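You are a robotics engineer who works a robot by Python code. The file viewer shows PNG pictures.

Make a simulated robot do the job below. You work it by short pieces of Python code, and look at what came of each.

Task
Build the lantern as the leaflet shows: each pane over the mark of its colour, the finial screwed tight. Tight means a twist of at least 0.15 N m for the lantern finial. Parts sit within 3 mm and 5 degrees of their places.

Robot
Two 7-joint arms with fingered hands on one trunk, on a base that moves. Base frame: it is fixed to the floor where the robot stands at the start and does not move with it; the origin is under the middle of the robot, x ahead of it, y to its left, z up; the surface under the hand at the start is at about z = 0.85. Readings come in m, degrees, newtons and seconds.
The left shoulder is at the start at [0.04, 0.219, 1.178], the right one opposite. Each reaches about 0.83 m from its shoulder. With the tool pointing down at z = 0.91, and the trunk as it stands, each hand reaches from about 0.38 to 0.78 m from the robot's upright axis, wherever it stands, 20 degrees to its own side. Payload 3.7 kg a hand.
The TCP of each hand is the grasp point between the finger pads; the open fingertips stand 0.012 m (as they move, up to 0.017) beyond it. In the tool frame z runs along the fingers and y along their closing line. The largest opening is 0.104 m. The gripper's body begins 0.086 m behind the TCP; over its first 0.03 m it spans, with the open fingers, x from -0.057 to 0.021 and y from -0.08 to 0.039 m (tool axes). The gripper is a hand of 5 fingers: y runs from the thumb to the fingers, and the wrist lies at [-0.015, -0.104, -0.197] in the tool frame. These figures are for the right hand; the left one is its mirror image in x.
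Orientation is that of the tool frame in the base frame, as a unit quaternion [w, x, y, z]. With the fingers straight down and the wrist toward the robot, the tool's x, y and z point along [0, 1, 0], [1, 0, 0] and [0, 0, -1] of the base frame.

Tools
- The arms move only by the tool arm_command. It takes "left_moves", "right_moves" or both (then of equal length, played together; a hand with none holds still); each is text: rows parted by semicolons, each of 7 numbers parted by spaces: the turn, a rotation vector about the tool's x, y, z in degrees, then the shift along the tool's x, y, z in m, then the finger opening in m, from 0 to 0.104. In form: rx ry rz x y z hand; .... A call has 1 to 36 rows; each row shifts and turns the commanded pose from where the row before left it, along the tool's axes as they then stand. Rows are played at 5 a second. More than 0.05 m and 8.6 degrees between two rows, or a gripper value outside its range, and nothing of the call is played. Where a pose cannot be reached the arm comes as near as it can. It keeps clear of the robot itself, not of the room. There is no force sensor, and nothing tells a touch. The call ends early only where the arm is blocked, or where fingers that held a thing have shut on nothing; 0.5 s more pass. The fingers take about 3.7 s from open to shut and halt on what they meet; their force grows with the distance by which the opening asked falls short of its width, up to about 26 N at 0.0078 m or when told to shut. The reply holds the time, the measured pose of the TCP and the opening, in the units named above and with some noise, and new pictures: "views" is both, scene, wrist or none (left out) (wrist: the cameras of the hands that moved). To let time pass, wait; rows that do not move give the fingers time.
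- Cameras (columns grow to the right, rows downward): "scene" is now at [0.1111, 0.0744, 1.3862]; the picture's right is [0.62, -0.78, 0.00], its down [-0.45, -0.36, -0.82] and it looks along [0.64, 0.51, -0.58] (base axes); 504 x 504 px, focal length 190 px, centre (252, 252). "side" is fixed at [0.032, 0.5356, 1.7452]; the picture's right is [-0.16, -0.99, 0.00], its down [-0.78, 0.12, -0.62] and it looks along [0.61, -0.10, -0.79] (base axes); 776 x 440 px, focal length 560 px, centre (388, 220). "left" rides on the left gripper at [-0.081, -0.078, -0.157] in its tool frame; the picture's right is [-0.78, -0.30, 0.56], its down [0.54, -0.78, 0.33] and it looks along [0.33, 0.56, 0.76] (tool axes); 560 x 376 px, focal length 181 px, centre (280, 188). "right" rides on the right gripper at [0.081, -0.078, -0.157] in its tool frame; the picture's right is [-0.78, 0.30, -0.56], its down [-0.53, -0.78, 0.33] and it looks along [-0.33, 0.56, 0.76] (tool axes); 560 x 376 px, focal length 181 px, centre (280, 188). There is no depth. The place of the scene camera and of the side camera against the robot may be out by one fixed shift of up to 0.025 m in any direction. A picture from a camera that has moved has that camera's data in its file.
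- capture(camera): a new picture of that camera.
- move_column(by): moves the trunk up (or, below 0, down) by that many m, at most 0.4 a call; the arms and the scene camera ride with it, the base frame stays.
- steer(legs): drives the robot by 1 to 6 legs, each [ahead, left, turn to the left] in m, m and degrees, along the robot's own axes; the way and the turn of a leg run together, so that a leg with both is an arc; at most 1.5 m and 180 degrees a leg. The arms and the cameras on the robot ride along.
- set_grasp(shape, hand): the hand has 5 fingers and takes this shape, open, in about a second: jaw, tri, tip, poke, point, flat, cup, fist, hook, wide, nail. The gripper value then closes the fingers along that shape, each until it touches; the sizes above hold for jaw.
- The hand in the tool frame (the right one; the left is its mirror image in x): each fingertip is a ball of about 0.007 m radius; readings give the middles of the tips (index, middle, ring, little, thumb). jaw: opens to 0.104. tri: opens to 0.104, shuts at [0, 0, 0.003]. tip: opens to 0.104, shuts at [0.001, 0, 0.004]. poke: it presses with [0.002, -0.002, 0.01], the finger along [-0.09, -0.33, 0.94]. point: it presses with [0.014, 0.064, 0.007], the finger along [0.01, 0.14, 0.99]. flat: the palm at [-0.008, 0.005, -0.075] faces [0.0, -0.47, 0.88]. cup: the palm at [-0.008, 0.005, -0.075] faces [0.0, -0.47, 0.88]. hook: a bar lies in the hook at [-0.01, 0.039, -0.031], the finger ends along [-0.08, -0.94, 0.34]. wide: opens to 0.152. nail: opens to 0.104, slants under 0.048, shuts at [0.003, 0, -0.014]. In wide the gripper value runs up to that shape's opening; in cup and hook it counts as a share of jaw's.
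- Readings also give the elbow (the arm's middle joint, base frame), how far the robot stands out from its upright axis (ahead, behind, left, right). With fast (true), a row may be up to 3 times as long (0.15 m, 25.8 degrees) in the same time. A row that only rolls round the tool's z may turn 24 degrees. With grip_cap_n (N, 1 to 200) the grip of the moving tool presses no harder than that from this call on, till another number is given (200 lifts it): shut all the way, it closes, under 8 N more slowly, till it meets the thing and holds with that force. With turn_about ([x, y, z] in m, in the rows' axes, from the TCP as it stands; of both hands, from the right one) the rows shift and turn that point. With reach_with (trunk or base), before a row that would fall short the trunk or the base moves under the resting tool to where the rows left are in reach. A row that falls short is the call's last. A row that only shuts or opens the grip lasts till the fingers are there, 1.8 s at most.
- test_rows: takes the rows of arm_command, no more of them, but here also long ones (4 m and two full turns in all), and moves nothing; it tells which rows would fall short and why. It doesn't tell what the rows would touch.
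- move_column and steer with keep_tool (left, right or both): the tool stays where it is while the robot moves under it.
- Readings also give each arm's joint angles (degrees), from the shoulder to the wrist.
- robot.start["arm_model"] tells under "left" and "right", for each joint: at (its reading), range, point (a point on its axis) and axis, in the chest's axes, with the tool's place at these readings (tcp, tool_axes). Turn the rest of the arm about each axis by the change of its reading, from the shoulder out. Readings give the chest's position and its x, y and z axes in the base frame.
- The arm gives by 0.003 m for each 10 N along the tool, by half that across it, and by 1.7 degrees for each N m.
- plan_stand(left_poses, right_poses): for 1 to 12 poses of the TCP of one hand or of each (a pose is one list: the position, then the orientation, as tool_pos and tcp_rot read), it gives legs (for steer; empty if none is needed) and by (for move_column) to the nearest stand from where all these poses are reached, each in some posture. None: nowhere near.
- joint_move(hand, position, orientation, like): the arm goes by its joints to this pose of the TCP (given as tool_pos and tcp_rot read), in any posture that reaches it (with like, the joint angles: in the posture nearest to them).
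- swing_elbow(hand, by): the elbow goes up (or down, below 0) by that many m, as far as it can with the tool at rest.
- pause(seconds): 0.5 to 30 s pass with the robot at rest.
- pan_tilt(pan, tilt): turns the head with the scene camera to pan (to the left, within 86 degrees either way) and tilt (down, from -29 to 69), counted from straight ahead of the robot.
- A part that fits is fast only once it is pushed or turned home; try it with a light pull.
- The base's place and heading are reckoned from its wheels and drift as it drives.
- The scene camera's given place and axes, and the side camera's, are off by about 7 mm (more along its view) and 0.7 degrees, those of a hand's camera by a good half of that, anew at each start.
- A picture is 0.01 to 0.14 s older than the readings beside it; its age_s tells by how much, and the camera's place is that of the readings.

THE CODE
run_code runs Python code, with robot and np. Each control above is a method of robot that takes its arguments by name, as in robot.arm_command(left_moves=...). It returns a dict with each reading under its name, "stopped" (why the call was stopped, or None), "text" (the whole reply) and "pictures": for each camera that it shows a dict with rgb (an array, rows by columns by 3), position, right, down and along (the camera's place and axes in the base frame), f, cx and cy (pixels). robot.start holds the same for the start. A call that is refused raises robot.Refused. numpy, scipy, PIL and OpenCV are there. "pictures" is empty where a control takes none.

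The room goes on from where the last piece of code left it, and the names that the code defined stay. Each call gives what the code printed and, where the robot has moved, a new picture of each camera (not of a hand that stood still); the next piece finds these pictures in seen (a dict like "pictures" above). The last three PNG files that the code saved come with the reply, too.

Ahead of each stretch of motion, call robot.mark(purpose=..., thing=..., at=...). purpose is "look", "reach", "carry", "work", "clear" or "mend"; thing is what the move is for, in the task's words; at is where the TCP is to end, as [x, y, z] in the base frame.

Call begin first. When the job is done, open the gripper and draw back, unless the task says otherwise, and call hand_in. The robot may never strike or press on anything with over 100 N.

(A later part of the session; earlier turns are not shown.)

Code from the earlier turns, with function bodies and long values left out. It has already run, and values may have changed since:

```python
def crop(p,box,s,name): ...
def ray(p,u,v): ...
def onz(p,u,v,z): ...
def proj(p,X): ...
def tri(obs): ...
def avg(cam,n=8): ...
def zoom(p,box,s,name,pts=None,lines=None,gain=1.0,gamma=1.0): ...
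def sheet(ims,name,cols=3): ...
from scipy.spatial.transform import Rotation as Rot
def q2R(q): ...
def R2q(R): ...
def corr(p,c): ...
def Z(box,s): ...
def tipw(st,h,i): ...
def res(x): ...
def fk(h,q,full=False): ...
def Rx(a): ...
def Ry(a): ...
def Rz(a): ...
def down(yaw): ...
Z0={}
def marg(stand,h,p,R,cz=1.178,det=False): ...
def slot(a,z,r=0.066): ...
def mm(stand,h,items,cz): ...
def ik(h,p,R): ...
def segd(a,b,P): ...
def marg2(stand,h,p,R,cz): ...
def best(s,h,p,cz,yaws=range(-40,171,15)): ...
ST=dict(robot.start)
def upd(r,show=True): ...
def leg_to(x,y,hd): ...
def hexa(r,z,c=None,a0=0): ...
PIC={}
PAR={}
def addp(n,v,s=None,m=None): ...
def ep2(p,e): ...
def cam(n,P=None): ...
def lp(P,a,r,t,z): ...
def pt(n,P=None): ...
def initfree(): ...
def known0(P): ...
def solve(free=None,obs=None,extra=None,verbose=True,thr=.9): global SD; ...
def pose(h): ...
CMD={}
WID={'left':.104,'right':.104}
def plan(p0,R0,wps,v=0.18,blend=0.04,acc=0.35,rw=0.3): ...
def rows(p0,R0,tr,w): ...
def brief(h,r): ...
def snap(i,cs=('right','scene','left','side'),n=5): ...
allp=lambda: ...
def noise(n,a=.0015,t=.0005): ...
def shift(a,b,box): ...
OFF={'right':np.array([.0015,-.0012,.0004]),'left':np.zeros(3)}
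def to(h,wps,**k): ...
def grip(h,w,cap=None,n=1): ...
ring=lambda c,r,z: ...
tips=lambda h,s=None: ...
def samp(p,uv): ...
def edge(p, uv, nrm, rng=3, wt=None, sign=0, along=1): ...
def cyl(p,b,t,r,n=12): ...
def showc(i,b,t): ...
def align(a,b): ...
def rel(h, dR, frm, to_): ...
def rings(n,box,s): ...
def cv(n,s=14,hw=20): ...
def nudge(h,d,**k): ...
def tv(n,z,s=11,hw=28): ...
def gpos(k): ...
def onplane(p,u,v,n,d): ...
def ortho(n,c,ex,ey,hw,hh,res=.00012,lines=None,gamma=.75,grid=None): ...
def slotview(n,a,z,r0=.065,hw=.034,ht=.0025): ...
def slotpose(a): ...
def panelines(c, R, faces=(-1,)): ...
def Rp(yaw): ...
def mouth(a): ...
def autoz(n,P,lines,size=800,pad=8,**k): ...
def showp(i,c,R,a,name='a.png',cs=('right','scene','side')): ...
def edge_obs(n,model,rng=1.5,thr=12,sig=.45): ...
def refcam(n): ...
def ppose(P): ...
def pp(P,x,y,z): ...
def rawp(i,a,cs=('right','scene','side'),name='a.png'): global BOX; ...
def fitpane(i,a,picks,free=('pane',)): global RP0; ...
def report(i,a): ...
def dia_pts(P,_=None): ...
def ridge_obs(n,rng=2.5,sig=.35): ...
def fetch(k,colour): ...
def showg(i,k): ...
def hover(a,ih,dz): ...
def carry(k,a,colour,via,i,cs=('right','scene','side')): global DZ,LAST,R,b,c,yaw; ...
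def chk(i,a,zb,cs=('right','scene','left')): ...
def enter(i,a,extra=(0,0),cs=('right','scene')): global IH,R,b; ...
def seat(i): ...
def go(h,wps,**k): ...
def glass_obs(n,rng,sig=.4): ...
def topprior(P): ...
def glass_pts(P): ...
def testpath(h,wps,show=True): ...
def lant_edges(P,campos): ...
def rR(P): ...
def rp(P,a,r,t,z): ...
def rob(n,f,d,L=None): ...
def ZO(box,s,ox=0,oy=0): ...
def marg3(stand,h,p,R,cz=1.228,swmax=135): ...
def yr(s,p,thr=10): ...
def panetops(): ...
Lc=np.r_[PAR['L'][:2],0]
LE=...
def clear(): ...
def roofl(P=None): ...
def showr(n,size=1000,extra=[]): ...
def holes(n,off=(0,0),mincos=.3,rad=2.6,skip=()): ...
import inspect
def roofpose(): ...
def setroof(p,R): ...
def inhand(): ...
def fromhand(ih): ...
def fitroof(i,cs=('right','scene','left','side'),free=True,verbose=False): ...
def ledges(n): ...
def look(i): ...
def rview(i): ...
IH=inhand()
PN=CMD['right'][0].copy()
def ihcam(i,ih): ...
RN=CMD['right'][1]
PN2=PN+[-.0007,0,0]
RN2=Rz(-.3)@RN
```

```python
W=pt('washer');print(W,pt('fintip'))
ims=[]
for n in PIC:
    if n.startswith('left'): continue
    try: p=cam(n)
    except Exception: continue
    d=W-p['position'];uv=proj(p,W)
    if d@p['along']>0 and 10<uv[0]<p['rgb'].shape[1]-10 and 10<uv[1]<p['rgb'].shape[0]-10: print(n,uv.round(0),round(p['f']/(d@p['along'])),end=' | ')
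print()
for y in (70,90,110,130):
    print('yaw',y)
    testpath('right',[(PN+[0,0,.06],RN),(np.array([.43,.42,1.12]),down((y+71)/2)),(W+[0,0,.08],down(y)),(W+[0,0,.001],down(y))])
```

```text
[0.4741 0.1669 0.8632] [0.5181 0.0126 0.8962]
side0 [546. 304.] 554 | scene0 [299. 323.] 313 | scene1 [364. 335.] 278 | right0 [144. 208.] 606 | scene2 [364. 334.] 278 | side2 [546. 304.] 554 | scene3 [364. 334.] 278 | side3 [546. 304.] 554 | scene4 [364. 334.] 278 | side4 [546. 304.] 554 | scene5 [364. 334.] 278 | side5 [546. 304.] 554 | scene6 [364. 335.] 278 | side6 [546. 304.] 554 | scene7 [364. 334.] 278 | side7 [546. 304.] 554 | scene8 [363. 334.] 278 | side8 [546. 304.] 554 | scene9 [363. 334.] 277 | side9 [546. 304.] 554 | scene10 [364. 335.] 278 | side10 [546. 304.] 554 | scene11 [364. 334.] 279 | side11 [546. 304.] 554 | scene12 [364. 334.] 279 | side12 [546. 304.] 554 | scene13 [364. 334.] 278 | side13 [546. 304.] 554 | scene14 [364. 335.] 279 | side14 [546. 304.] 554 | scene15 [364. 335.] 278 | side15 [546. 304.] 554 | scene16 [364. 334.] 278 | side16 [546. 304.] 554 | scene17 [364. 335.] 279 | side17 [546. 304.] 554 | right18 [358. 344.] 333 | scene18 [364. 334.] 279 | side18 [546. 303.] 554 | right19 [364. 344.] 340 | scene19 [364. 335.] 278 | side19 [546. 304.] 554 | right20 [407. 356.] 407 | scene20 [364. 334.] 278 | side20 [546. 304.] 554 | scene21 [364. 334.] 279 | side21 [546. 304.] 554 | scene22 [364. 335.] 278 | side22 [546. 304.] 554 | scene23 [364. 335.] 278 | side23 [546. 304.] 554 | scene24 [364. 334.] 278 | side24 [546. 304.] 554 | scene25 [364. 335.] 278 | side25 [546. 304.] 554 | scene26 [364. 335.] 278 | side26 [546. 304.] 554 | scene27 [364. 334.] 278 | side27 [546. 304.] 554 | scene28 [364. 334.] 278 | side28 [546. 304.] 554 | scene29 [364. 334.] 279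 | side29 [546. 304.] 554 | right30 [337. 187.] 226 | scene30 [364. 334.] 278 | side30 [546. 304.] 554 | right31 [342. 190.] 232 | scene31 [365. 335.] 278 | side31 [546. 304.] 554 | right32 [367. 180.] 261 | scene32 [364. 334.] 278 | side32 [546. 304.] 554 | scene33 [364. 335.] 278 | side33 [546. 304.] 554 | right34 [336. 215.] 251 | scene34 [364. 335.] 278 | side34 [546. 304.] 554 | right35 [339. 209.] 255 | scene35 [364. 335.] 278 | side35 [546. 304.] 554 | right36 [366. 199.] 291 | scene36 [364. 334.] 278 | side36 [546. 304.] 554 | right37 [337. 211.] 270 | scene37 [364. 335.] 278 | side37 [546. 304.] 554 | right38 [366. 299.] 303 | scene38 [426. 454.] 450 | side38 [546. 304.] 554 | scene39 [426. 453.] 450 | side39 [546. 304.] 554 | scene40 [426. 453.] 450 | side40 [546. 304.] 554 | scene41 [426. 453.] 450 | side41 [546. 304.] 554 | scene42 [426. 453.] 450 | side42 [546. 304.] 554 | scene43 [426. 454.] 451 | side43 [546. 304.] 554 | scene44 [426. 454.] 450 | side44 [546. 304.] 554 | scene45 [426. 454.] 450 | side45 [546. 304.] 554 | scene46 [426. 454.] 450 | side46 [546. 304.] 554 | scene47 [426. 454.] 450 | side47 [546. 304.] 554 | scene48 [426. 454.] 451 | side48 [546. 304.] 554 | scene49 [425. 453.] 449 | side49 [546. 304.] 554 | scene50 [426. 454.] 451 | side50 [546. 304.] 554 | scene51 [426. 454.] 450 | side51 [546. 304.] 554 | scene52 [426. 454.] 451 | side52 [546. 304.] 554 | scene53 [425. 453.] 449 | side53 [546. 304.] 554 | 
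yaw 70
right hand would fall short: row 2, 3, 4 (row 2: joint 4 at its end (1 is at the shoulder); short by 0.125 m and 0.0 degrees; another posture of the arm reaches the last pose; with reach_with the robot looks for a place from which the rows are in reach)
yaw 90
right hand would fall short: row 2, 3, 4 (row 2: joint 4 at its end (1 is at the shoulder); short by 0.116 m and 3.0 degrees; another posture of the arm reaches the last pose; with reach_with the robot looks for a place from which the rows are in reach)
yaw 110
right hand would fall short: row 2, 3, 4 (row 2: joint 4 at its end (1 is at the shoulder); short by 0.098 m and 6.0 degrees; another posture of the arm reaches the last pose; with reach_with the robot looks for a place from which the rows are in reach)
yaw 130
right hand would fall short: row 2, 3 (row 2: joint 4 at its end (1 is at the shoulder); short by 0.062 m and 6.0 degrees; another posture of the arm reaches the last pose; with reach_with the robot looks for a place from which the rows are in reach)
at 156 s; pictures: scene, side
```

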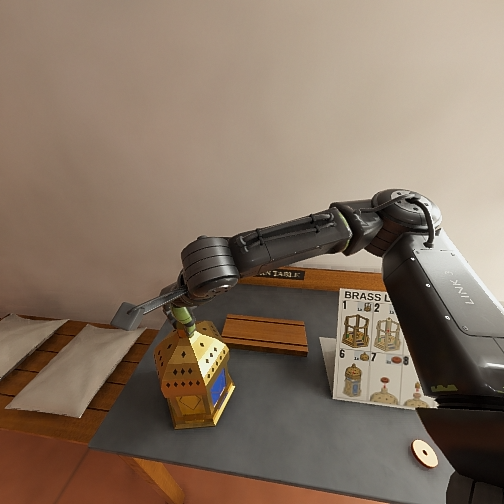

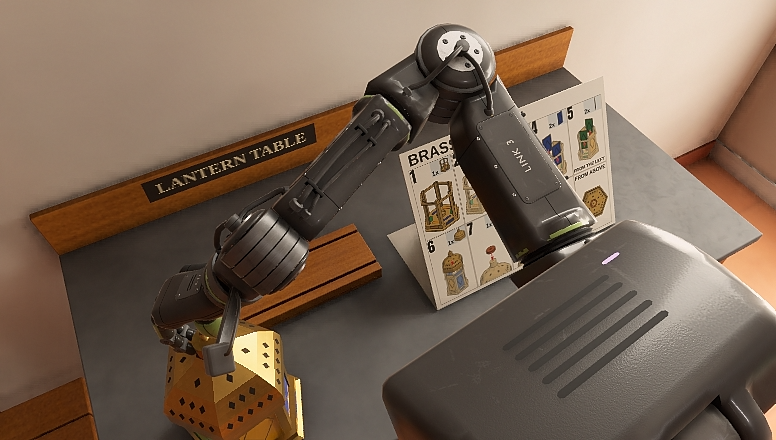

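```python
am=robot.start['arm_model']['right']
print(am)
print(Z0['right']);print(LE);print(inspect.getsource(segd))
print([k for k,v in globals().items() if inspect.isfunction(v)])
C=np.array(ST['chest position']);A=np.array(ST['chest axes']).T
print(ST['right_joint angles'],ST['right_elbow'])
```

```text
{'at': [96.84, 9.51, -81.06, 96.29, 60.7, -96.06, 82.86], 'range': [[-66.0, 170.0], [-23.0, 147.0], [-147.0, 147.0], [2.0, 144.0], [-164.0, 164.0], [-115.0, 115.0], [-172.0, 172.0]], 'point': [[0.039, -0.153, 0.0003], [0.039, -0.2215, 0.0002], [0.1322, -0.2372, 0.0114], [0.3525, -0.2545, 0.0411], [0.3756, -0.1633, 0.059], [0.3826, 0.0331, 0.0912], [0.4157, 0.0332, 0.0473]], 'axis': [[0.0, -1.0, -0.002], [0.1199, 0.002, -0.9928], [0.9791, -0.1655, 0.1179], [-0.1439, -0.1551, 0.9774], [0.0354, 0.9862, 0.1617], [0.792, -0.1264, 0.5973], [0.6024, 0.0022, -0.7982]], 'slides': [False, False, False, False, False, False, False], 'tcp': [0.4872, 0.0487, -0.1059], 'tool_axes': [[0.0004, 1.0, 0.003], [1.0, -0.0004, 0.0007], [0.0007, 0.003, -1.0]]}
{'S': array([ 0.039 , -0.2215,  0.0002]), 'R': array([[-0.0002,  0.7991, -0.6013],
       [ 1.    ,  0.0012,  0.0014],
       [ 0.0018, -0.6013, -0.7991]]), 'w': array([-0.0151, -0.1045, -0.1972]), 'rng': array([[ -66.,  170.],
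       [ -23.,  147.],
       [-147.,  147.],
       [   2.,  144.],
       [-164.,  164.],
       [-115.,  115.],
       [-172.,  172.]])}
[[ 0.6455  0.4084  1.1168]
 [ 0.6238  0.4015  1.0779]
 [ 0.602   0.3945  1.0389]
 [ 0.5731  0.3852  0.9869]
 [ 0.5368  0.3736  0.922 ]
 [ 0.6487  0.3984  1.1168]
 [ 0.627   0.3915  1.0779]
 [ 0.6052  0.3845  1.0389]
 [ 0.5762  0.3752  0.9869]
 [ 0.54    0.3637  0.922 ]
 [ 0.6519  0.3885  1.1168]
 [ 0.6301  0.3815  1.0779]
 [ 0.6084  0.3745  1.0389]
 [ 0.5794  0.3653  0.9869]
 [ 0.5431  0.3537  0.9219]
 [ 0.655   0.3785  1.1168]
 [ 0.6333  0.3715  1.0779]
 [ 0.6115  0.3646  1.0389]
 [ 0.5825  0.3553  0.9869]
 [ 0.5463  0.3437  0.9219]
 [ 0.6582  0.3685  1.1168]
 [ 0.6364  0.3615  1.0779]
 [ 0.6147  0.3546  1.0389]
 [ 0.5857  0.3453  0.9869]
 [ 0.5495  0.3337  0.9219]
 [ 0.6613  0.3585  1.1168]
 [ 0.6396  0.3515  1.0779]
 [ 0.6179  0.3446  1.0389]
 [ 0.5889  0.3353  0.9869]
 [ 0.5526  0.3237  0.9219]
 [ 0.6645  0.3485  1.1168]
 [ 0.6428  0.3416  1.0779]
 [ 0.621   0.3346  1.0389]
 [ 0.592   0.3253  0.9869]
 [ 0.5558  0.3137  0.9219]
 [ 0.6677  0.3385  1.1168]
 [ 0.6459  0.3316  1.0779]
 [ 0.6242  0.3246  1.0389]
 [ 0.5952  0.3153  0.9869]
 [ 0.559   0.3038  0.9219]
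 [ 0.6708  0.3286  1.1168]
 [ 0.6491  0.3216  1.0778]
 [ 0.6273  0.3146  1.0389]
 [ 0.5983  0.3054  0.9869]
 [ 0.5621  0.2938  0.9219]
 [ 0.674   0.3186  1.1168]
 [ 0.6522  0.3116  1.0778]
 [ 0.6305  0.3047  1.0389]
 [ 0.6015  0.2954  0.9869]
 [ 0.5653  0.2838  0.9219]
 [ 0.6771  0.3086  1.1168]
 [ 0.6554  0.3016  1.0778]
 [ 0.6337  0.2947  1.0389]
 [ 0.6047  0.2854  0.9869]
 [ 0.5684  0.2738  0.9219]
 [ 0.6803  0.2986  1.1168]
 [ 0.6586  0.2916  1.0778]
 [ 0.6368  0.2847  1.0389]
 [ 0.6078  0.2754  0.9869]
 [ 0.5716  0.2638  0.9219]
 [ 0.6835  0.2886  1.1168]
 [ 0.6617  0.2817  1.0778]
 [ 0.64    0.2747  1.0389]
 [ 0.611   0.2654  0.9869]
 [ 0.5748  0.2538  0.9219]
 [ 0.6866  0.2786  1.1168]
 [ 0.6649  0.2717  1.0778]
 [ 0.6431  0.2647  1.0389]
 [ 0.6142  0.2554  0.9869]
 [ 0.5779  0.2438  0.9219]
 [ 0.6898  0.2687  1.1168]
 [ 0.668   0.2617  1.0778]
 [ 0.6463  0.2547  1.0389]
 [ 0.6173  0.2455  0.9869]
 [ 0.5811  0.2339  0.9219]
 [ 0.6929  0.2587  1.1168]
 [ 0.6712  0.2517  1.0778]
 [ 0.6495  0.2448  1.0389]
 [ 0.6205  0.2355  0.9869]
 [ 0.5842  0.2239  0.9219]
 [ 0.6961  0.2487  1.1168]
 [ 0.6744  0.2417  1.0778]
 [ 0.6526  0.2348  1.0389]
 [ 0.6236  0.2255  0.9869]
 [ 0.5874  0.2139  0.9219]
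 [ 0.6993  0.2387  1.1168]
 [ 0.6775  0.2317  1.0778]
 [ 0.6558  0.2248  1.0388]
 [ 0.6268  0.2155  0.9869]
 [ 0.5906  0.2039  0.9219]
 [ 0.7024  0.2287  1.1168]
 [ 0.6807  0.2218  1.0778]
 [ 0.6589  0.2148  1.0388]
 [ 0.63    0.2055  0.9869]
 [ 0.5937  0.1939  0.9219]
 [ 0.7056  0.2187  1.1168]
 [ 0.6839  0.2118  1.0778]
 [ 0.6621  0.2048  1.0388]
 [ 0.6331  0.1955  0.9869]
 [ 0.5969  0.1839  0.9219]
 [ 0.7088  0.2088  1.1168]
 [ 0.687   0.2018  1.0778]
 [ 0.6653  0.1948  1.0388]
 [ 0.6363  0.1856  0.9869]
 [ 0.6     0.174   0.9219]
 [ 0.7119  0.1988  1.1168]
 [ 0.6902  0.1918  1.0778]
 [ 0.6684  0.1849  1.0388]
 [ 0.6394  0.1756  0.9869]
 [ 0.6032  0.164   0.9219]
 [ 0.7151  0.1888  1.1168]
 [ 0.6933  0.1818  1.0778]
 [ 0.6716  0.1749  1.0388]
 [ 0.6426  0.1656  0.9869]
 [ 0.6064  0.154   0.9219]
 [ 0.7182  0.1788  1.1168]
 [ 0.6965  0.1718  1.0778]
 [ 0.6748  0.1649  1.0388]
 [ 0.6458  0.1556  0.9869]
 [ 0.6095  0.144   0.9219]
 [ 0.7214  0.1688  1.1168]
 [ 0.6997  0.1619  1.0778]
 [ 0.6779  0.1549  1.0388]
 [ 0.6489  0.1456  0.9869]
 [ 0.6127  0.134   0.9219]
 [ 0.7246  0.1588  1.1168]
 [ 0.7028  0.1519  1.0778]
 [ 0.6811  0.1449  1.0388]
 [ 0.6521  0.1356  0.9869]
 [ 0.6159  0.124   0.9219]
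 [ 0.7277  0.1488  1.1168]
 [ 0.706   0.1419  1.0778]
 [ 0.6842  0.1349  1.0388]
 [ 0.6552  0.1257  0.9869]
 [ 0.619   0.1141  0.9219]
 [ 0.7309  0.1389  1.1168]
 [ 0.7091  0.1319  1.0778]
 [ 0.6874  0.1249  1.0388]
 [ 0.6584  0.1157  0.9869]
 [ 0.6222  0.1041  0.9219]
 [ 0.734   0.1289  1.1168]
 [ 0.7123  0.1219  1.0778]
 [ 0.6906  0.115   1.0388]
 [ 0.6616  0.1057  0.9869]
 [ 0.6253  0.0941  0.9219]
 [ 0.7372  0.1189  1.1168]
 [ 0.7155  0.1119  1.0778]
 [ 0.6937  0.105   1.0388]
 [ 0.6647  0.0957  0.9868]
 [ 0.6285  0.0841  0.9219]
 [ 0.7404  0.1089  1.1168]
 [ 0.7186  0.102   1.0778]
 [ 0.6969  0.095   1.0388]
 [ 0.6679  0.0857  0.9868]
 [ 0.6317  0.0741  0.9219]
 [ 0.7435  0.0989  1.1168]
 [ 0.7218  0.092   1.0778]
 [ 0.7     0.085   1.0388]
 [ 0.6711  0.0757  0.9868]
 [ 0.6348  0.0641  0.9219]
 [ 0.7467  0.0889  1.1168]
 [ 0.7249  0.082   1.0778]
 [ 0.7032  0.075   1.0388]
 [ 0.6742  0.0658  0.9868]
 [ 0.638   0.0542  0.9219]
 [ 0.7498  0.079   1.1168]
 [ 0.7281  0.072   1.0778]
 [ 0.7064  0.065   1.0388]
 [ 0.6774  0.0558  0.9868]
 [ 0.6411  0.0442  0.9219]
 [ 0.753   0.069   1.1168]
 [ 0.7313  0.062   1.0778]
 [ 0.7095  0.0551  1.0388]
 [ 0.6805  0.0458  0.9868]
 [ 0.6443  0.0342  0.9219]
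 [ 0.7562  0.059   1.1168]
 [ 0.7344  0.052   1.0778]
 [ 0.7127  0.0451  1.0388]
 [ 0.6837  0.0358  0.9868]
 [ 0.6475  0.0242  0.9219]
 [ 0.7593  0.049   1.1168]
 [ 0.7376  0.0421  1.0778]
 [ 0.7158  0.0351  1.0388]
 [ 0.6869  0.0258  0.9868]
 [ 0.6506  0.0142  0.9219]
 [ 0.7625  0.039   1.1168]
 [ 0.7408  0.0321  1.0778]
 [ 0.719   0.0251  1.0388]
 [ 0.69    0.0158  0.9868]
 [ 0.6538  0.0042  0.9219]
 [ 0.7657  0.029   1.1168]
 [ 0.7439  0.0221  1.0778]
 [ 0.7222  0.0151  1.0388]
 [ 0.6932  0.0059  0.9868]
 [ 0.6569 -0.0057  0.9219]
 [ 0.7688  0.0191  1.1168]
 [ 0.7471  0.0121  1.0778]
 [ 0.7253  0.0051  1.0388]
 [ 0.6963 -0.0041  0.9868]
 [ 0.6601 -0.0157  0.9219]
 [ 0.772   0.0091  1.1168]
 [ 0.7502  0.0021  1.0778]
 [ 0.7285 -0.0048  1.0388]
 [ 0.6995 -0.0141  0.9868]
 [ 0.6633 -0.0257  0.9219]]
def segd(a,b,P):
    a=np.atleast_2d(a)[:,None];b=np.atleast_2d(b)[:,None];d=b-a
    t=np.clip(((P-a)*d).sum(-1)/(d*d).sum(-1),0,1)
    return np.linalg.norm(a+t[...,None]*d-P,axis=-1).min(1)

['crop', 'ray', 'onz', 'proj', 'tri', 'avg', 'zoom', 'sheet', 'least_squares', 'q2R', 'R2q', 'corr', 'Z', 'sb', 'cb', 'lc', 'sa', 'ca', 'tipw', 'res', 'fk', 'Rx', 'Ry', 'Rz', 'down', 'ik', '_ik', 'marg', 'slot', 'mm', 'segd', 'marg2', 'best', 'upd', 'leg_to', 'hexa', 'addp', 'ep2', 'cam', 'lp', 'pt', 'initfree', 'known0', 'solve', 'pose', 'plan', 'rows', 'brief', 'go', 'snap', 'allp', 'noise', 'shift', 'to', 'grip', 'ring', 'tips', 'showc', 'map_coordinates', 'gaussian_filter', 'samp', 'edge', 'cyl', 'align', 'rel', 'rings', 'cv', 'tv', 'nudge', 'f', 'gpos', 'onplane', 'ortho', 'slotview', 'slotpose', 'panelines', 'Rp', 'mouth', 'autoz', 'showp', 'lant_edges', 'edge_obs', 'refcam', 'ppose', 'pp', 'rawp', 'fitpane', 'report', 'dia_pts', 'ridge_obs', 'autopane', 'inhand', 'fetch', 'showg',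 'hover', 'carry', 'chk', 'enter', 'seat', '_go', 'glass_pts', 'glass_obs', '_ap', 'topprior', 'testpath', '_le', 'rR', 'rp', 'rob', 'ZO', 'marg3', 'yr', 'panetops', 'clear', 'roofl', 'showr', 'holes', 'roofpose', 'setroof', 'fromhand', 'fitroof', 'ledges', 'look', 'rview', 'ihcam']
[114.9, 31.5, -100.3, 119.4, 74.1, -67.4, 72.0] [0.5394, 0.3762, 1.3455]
at 156 s; pictures: none, as the robot has not moved
```

```python
SH=C+A@Z0['right']['S'];print(SH)
HB=np.array([[x,y,z] for x in(-.058,.024) for y in(-.08,.05) for z in(-.05,-.09,-.129)]+[[x,y,.011] for x in(-.015,.015) for y in(-.05,.05)]+[[-.015+a,-.104+b,-.197+c] for a,b,c in[(.05,0,0),(-.05,0,0),(0,-.05,0),(0,0,.05),(-.035,-.035,.02)]]+[[.081,-.078,-.157]])
def pathchk(wp,**k):
    p0,R0=CMD['right'];tr=plan(p0,R0,wp,k.get('v',.18),k.get('blend',.04),k.get('acc',.35),k.get('rw',.3))
    dw=min(np.linalg.norm(p+R@Z0['right']['w']-SH) for p,R in tr)
    dl=min(np.linalg.norm((p+HB@R.T)[:,None]-LE[None],axis=2).min() for p,R in tr)
    t=robot.test_rows(right_moves=rows(p0,R0,tr,WID['right']))
    print(len(tr),'rows; wrist-shoulder',round(dw,3),'leaflet',round(dl,3),t['text'].split('\nright fingertips')[0])
    return tr
WY=135
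wp=[(PN+[0,0,.065],RN),(np.array([.445,.56,1.14]),down(100)),(np.array([.465,.37,.99]),down(130)),(W+[0,0,.05],down(WY))]
tr=pathchk(wp,blend=[.015,.08,.08])
for p,R in tr[:10]: print(p.round(3),round(np.linalg.norm(p[:2]-Lc[:2]),3))
ims=[autoz(n,ring(W,.026,W[2]),[ring(W,.024,W[2]),ring(W,.024,.854),ring(W,.0045,W[2])],size=600,gamma=.9) for n in('side13','right0','scene52','right20')]
sheet(ims,'a.png',2)
```

```text
[0.2593 0.2764 1.2293]
22 rows; wrist-shoulder 0.274 leaflet 0.048 every row is in reach
[0.37  0.704 1.114] 0.002
[0.37  0.704 1.135] 0.002
[0.37  0.704 1.168] 0.002
[0.382 0.682 1.176] 0.024
[0.398 0.651 1.167] 0.059
[0.414 0.62  1.158] 0.093
[0.428 0.59  1.146] 0.127
[0.439 0.559 1.131] 0.159
[0.446 0.529 1.113] 0.19
[0.451 0.5   1.093] 0.218
side13 (523, 283, 569, 325) 13.0
right0 (115, 185, 171, 232) 10.5
scene52 (403, 430, 450, 480) 12.0
right20 (392, 334, 421, 379) 13.0
at 156 s; pictures: scene, side, a.png
```

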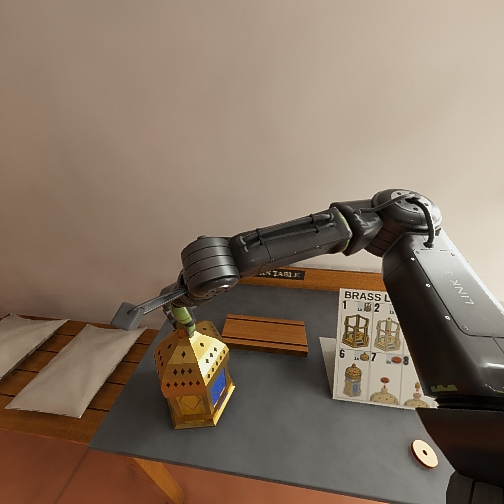

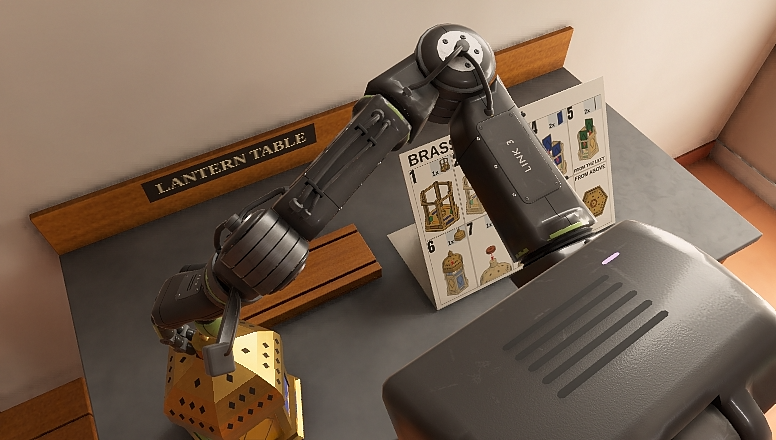

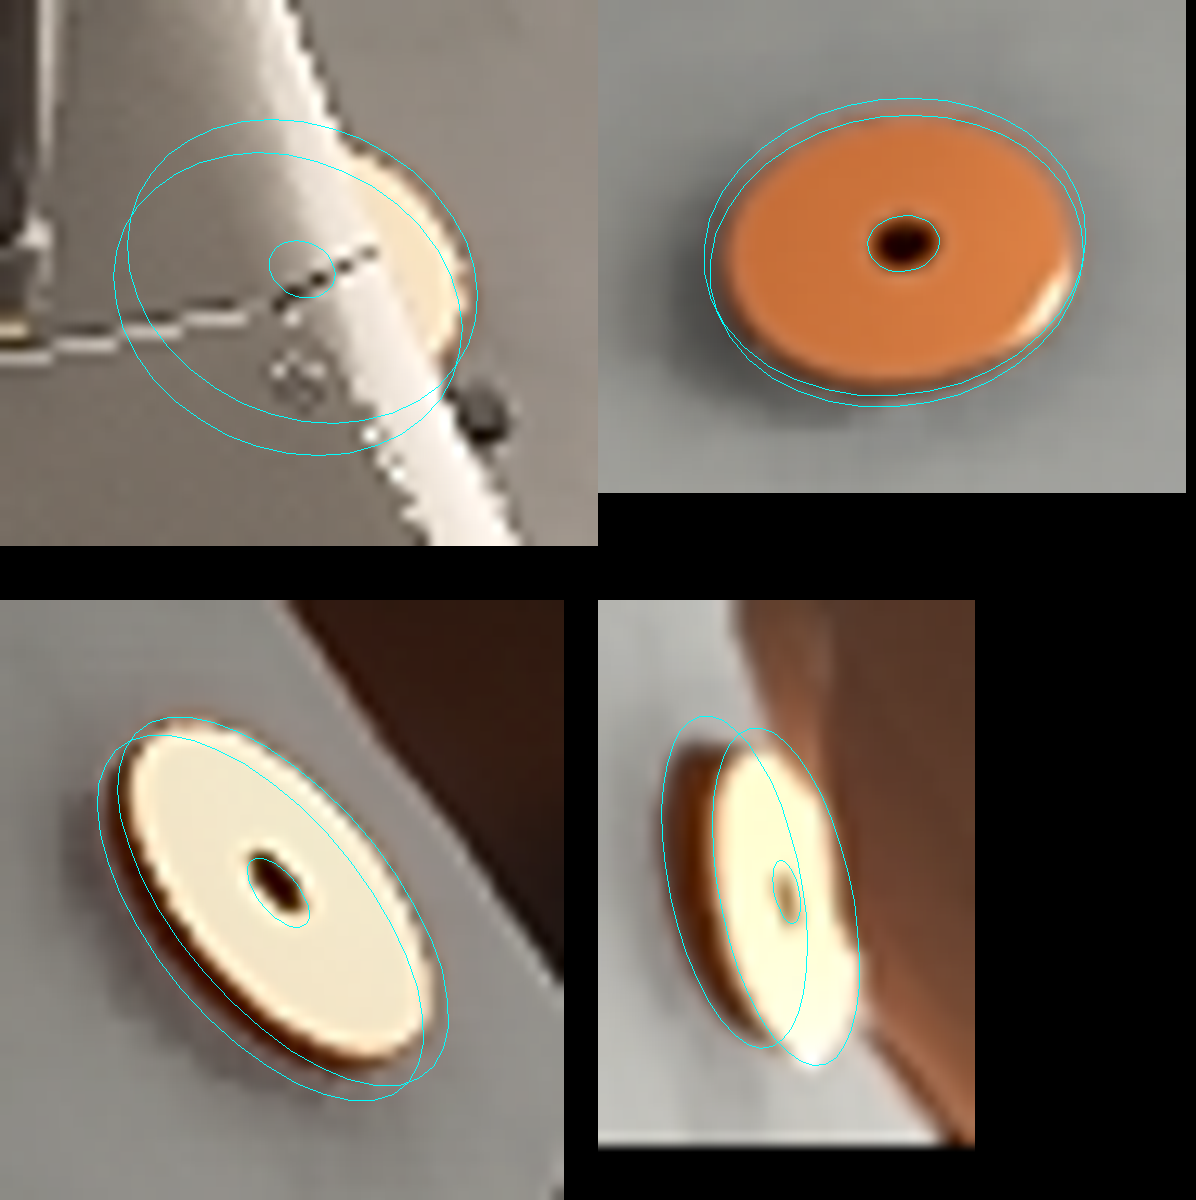

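```python
robot.mark(purpose='clear',thing='roof',at=[float(x) for x in PN+[0,0,.065]])
go('right',[(PN2+[0,0,-.0015],RN2)],v=.04)
grip('right',.045)
robot.mark(purpose='reach',thing='washer',at=[float(W[0]),float(W[1]),.865])
RW=down(WY)@Rot.from_rotvec([np.radians(-1.0),0,0]).as_matrix()
wp=[(PN+[0,0,.065],RN),(np.array([.44,.56,1.14]),down(103)),(np.array([.457,.367,.985]),down(135)),(W+[0,0,.045],RW)]
tr=pathchk(wp,blend=[.015,.08,.08])
go('right',wp,w=.062,blend=[.015,.08,.08])
look(54);fitroof(54,('scene','left','side'))
print(ST['right_fingertips'])
ims=[autoz(n,ring(W,.04,W[2]),[ring(W,.0225,W[2]),ring(W,.0225,.854),ring(W,.0045,W[2])],size=800,gamma=.9) for n in('right54','scene54')]
sheet(ims,'a.png',2)
```

```text
right t 156.5 stop None p [0.3683 0.7041 1.1174] ypr [71.94 -0.34  0.05] w 0.0194 q [115.1, 31.7, -100.0, 119.4, 75.0, -67.7, 71.5] el [0.5394, 0.3771, 1.3458] chest [0.0678, 0.3934, 1.2284]
   err mm [-1.6  0.1  1.5] deg [0.04 0.22 0.39]
right t 158.0 stop None p [0.3705 0.7042 1.1175] ypr [71.94 -0.34  0.05] w 0.0451 q [115.0, 31.7, -100.1, 119.4, 74.8, -67.7, 71.5] el [0.5387, 0.379, 1.341] chest [0.0679, 0.3932, 1.2285]
   err mm [0.6 0.2 1.6] deg [0.04 0.22 0.39]
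   tips [[0.0079, 0.03, 0.0038], [-0.0088, 0.0305, 0.0041], [-0.0241, -0.0072, -0.0568], [-0.0364, -0.0082, -0.0617], [-0.0003, -0.0311, 0.0025]]
22 rows; wrist-shoulder 0.274 leaflet 0.048 every row is in reach
right t 163.5 stop None p [0.4729 0.1684 0.9068] ypr [134.82  -0.94  -0.14] w 0.0621 q [93.4, 131.6, -115.7, 113.3, 115.9, -80.7, -111.1] el [0.3173, -0.0313, 1.2096] chest [0.0668, 0.388, 1.2286]
   err mm [-1.2  1.5 -1.4] deg [ 0.05 -0.14 -0.18]
roof [  0.3704   0.7025   1.0034 118.6827   0.2624  -0.0396] sd [0.0003 0.0002 0.0007 0.1008 0.1943 0.2036] {'scene': 22, 'left': 18, 'side': 28}
scene [ 0.0015  0.0028 -0.0003  0.0002 -0.      0.0016]
left [-0.003  -0.0002 -0.0006 -0.0006  0.0003 -0.    ]
side [-0.      0.0002 -0.0004  0.     -0.0001 -0.0002]
[[0.0088, 0.0382, 0.0047], [-0.0087, 0.038, 0.0044], [-0.0248, -0.0074, -0.0557], [-0.0364, -0.0082, -0.0617], [-0.0008, -0.0389, 0.0032]]
right54 (217, 190, 293, 274) 9.5
scene54 (394, 421, 457, 489) 11.5
at 164 s; pictures: scene, right, side, a.png
```

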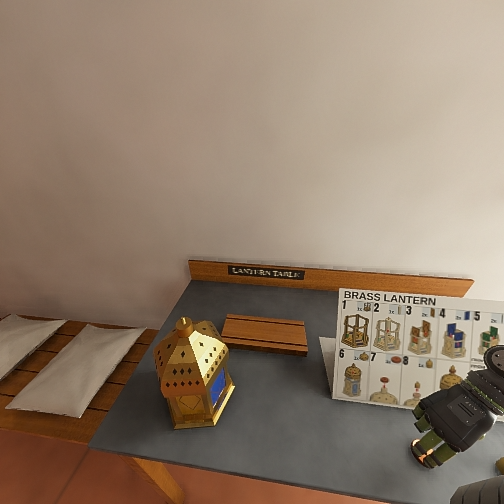

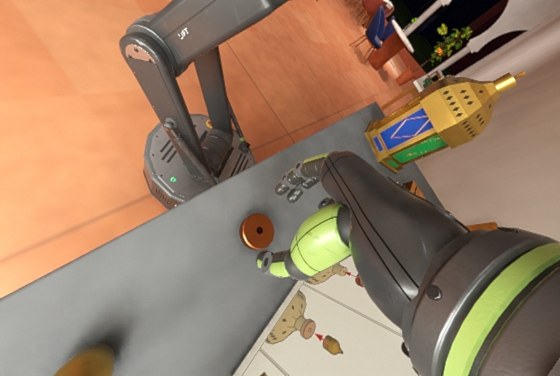

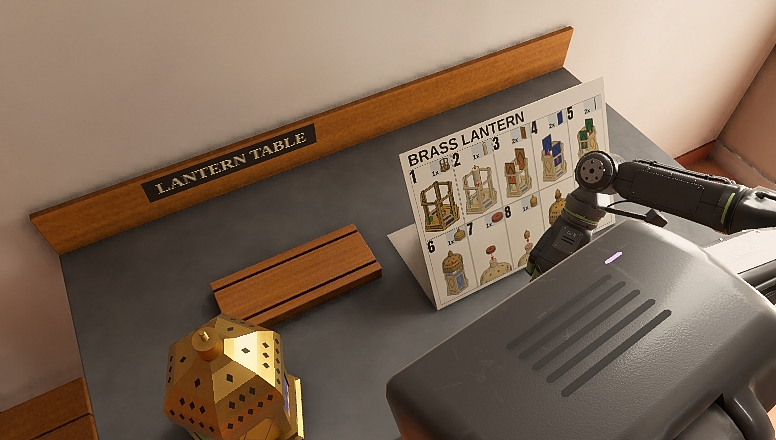

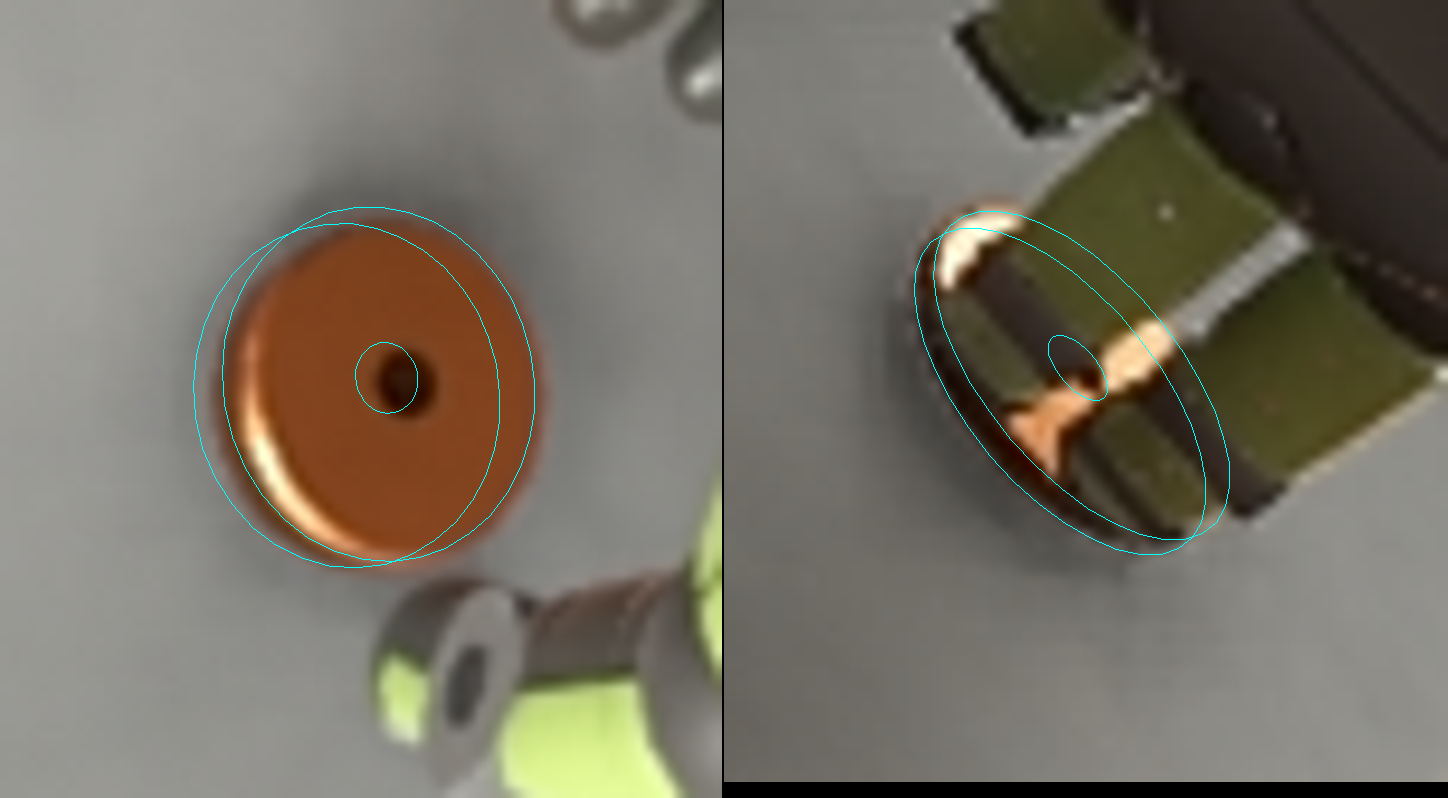

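```python
ROOF1=PAR['roof'].copy()
W2=onz(cam('right54'),(217+407/9.5,190+385/9.5),.8635) if True else None
print(W2)
OFF['right']=np.array([-.001,.0012,-.001])
to('right',[(np.array([W2[0],W2[1],.885]),RW),(np.array([W2[0],W2[1],.8645]),RW)],v=.06,blend=.01)
look(55)
ims=[autoz(n,ring(W2,.05,W2[2]),[ring(W2,.0225,W2[2]),ring(W2,.0225,.854),ring(W2,.0045,W2[2])],size=900,gamma=.9,pts=tips('right')) for n in('right55','scene55')]
sheet(ims,'a.png',2)
```

```text
Traceback (most recent call last):
  File "code88", line 2, in <module>
    W2=onz(cam('right54'),(217+407/9.5,190+385/9.5),.8635) if True else None
       ~~~^^^^^^^^^^^^^^^^^^^^^^^^^^^^^^^^^^^^^^^^^^^^^^^^
TypeError: onz() missing 1 required positional argument: 'z'
at 164 s; pictures: none, as the robot has not moved
```

```python
W2=onz(cam('right54'),217+407/9.5,190+385/9.5,.8635)
print(W2);assert np.linalg.norm(W2-W)<.006
OFF['right']=np.array([-.001,.0012,-.001])
to('right',[(np.array([W2[0],W2[1],.885]),RW),(np.array([W2[0],W2[1],.8645]),RW)],v=.06,blend=.01)
look(55)
ims=[autoz(n,ring(W2,.05,W2[2]),[ring(W2,.0225,W2[2]),ring(W2,.0225,.854),ring(W2,.0045,W2[2])],size=900,gamma=.9,pts=tips('right')) for n in('right55','scene55')]
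sheet(ims,'a.png',2)
```

```text
[0.4759 0.1691 0.8635]
right t 164.9 stop None p [0.477  0.1686 0.8652] ypr [134.92  -0.93  -0.14] w 0.0621 q [97.4, 128.8, -125.0, 108.9, 113.4, -75.9, -114.1] el [0.3363, -0.0295, 1.1933] chest [0.067, 0.388, 1.2289]
   err mm [ 0.1  0.7 -0.3] deg [ 0.05 -0.14 -0.08]
right55 (223, 171, 321, 284) 7.5
scene55 (388, 414, 462, 494) 11.0
at 165 s; pictures: scene, right, side, a.png
```

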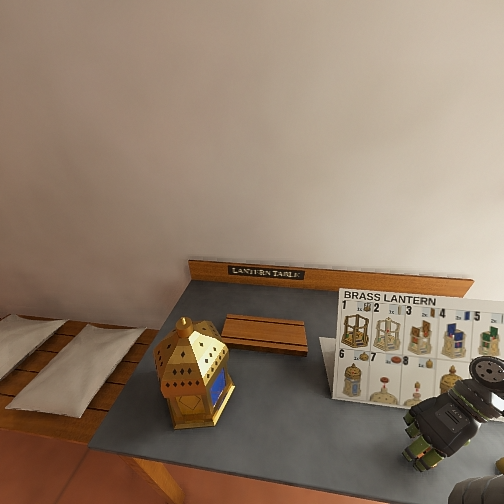

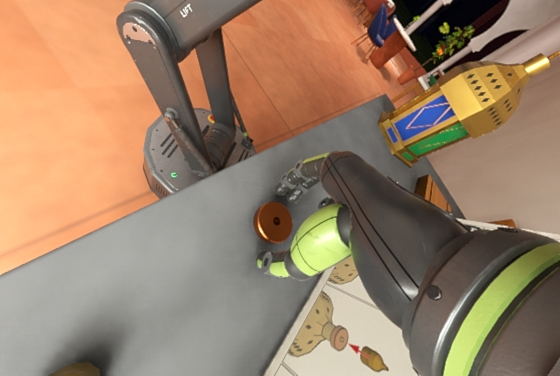

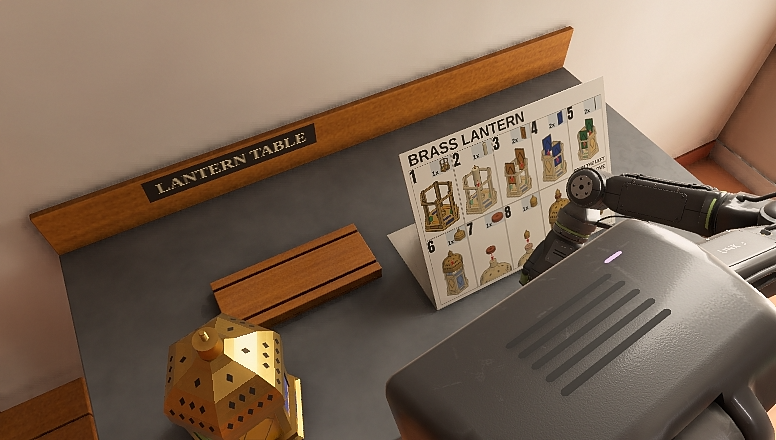

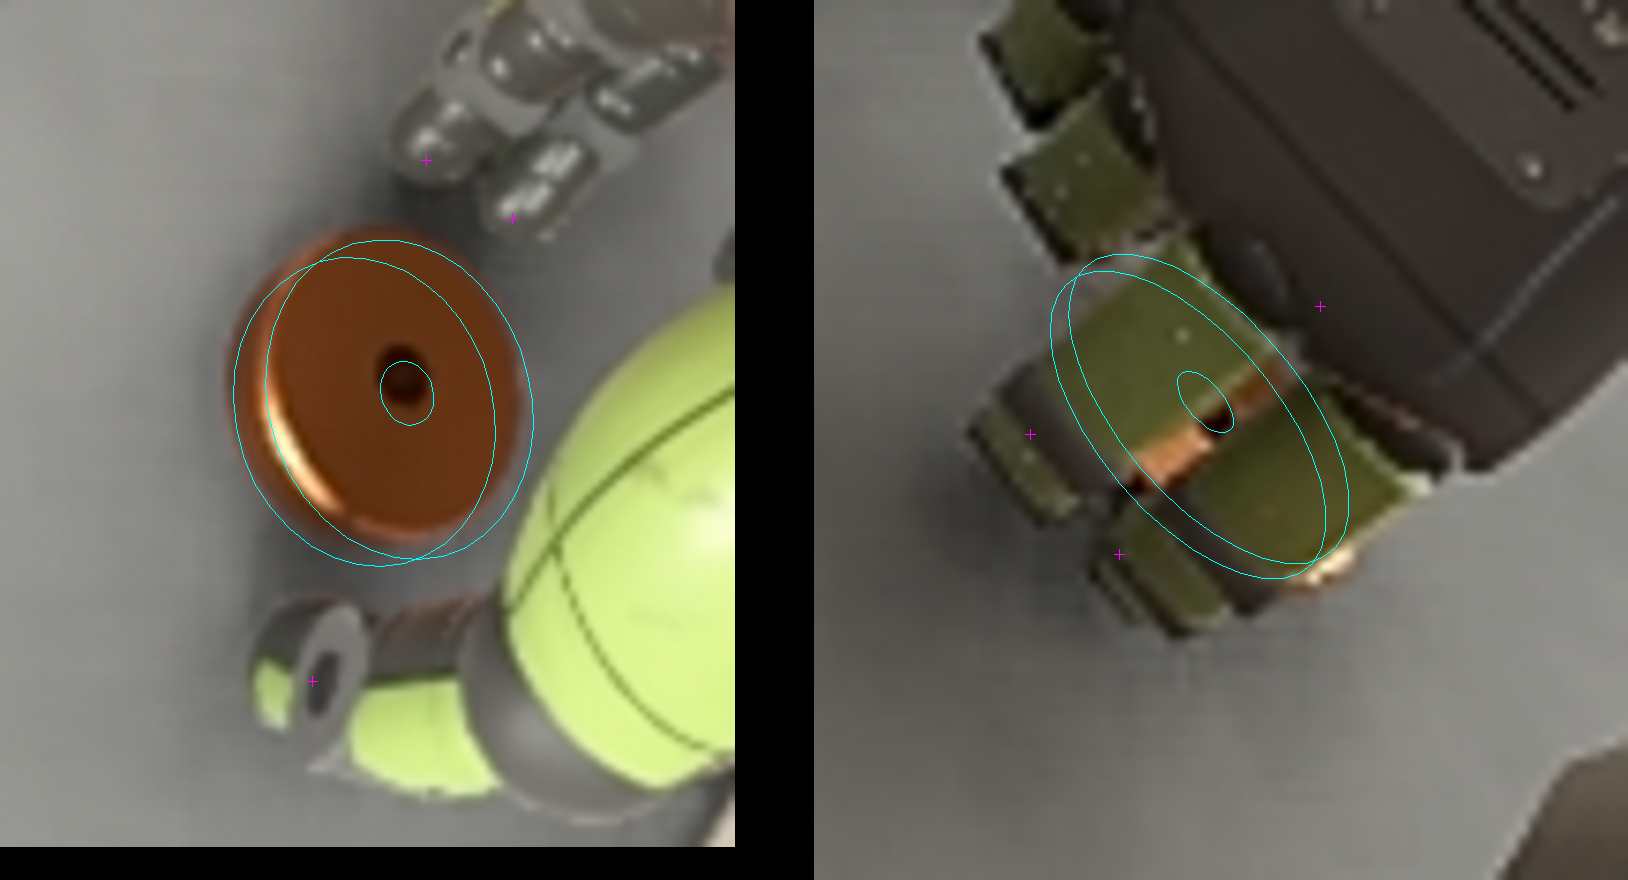

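```python
W3=onz(cam('right55'),223+401/7.5,171+375/7.5,.8635);p,R=pose('right');d=W3-p;print(W3,d,R.T@d)
nudge('right',[d[0]*.8,d[1]*.8,-.0015],v=.03,w=.054)
grip('right',0,cap=10,n=1)
look(56)
def wview(i,box=(223,165,321,284),s=7): return zoom(cam('right%d'%i),box,s,None,gamma=.85)
sheet([wview(55),wview(56)],'a.png',2)
```

```text
[0.4732 0.1691 0.8635] [-0.0038  0.0005 -0.0017] [0.0023 0.003  0.0017]
right t 165.6 stop None p [0.4723 0.1704 0.8641] ypr [134.82  -0.94  -0.14] w 0.0458 q [97.3, 129.1, -125.4, 109.6, 113.1, -75.3, -113.9] el [0.3339, -0.0278, 1.1931] chest [0.0669, 0.3879, 1.2288]
   err mm [-1.6  2.1  0.1] deg [ 0.05 -0.14 -0.18]
right t 167.1 stop None p [0.4722 0.1705 0.8641] ypr [134.82  -0.94  -0.14] w 0.0393 q [97.3, 129.1, -125.5, 109.6, 113.2, -75.4, -114.0] el [0.3339, -0.0278, 1.1931] chest [0.0669, 0.388, 1.2288]
   err mm [-1.7  2.2  0.1] deg [ 0.05 -0.14 -0.18]
   tips [[0.0092, 0.0291, 0.0043], [-0.0083, 0.0275, 0.0032], [-0.026, -0.0064, -0.0598], [-0.0356, -0.0083, -0.0663], [0.0001, -0.0241, 0.0034]]
at 167 s; pictures: scene, right, side, a.png
```

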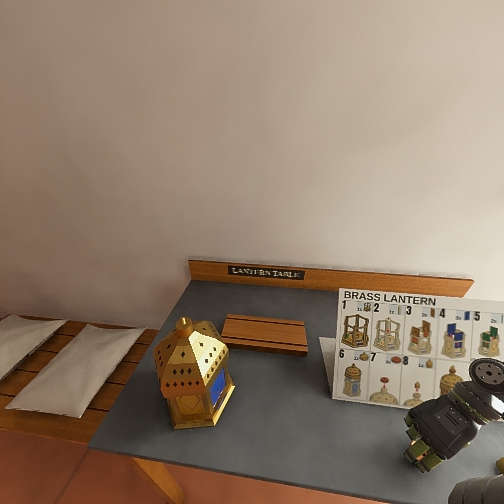

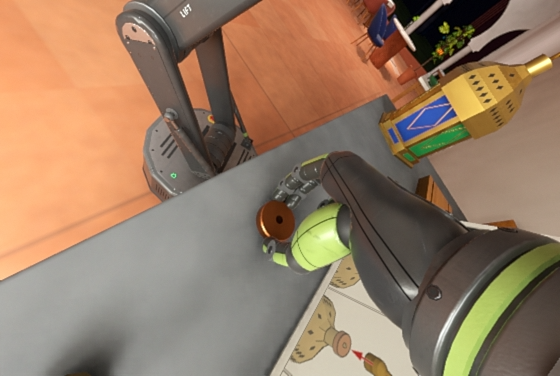

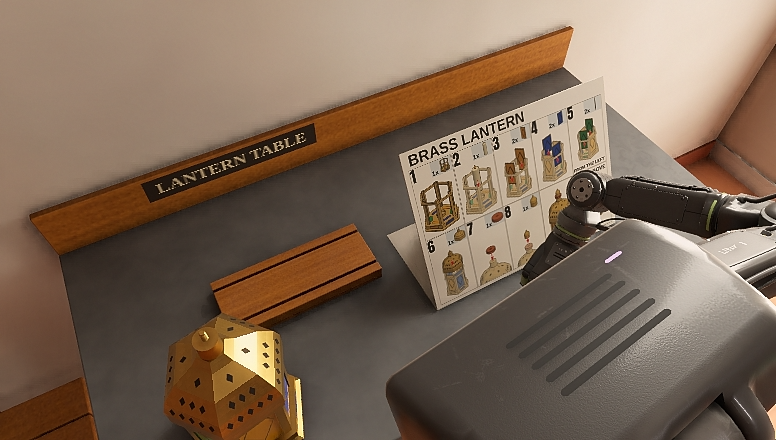

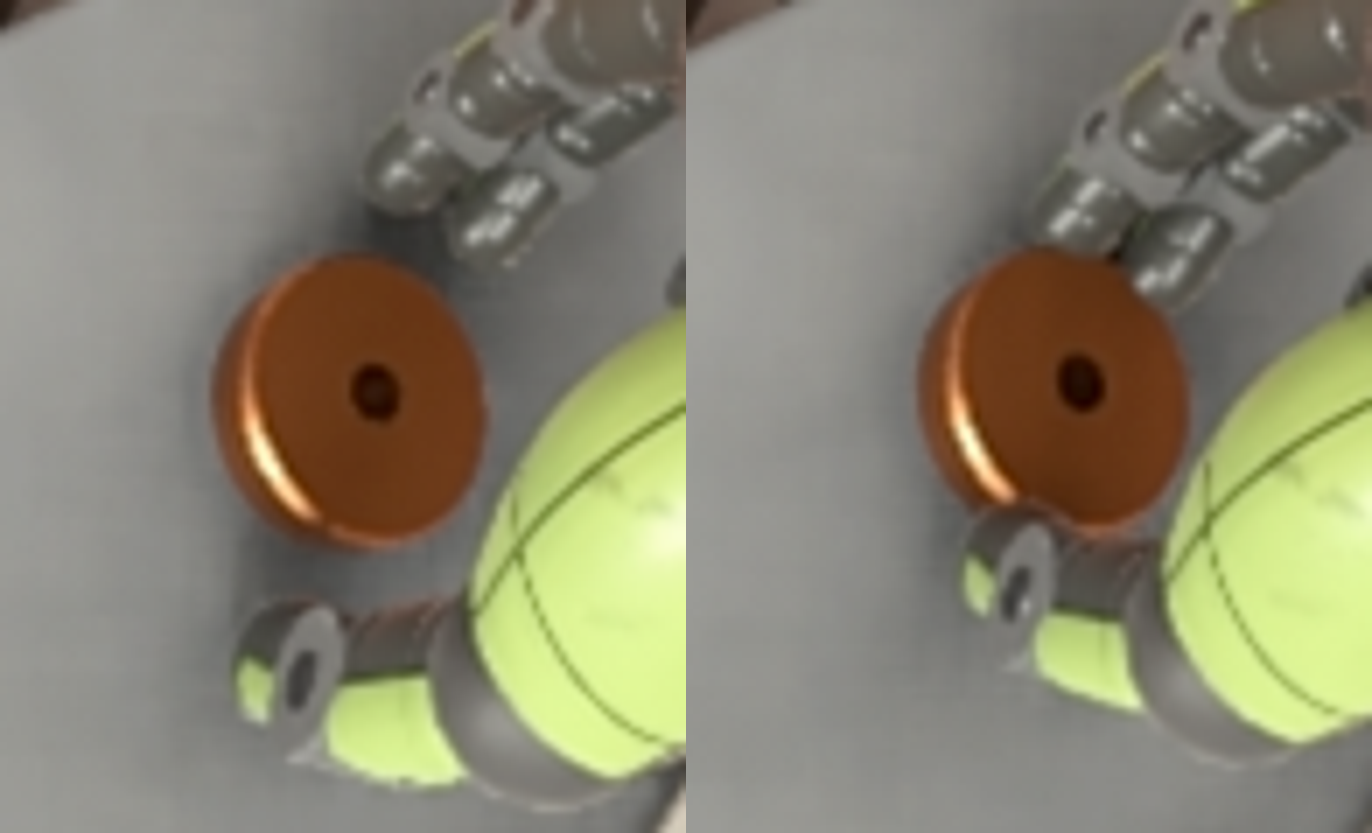

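```python
STUD=pt('stud');KN=pt('knob');print(STUD,KN)
robot.mark(purpose='carry',thing='washer',at=[float(KN[0]),float(KN[1]),float(KN[2]+.011)])
nudge('right',[0,0,.024],v=.04)
look(57)
sheet([wview(56),wview(57)],'a.png',2)
```

```text
[0.3703 0.7019 1.1434] [0.3703 0.702  1.1271]
right t 168.3 stop None p [0.4737 0.1703 0.8899] ypr [134.82  -0.94  -0.14] w 0.0391 q [95.0, 130.4, -119.9, 111.9, 114.6, -78.2, -112.1] el [0.3303, -0.0294, 1.2021] chest [0.0669, 0.3879, 1.2288]
   err mm [-0.2  2.   1.9] deg [ 0.05 -0.14 -0.18]
at 168 s; pictures: scene, right, side, a.png
```

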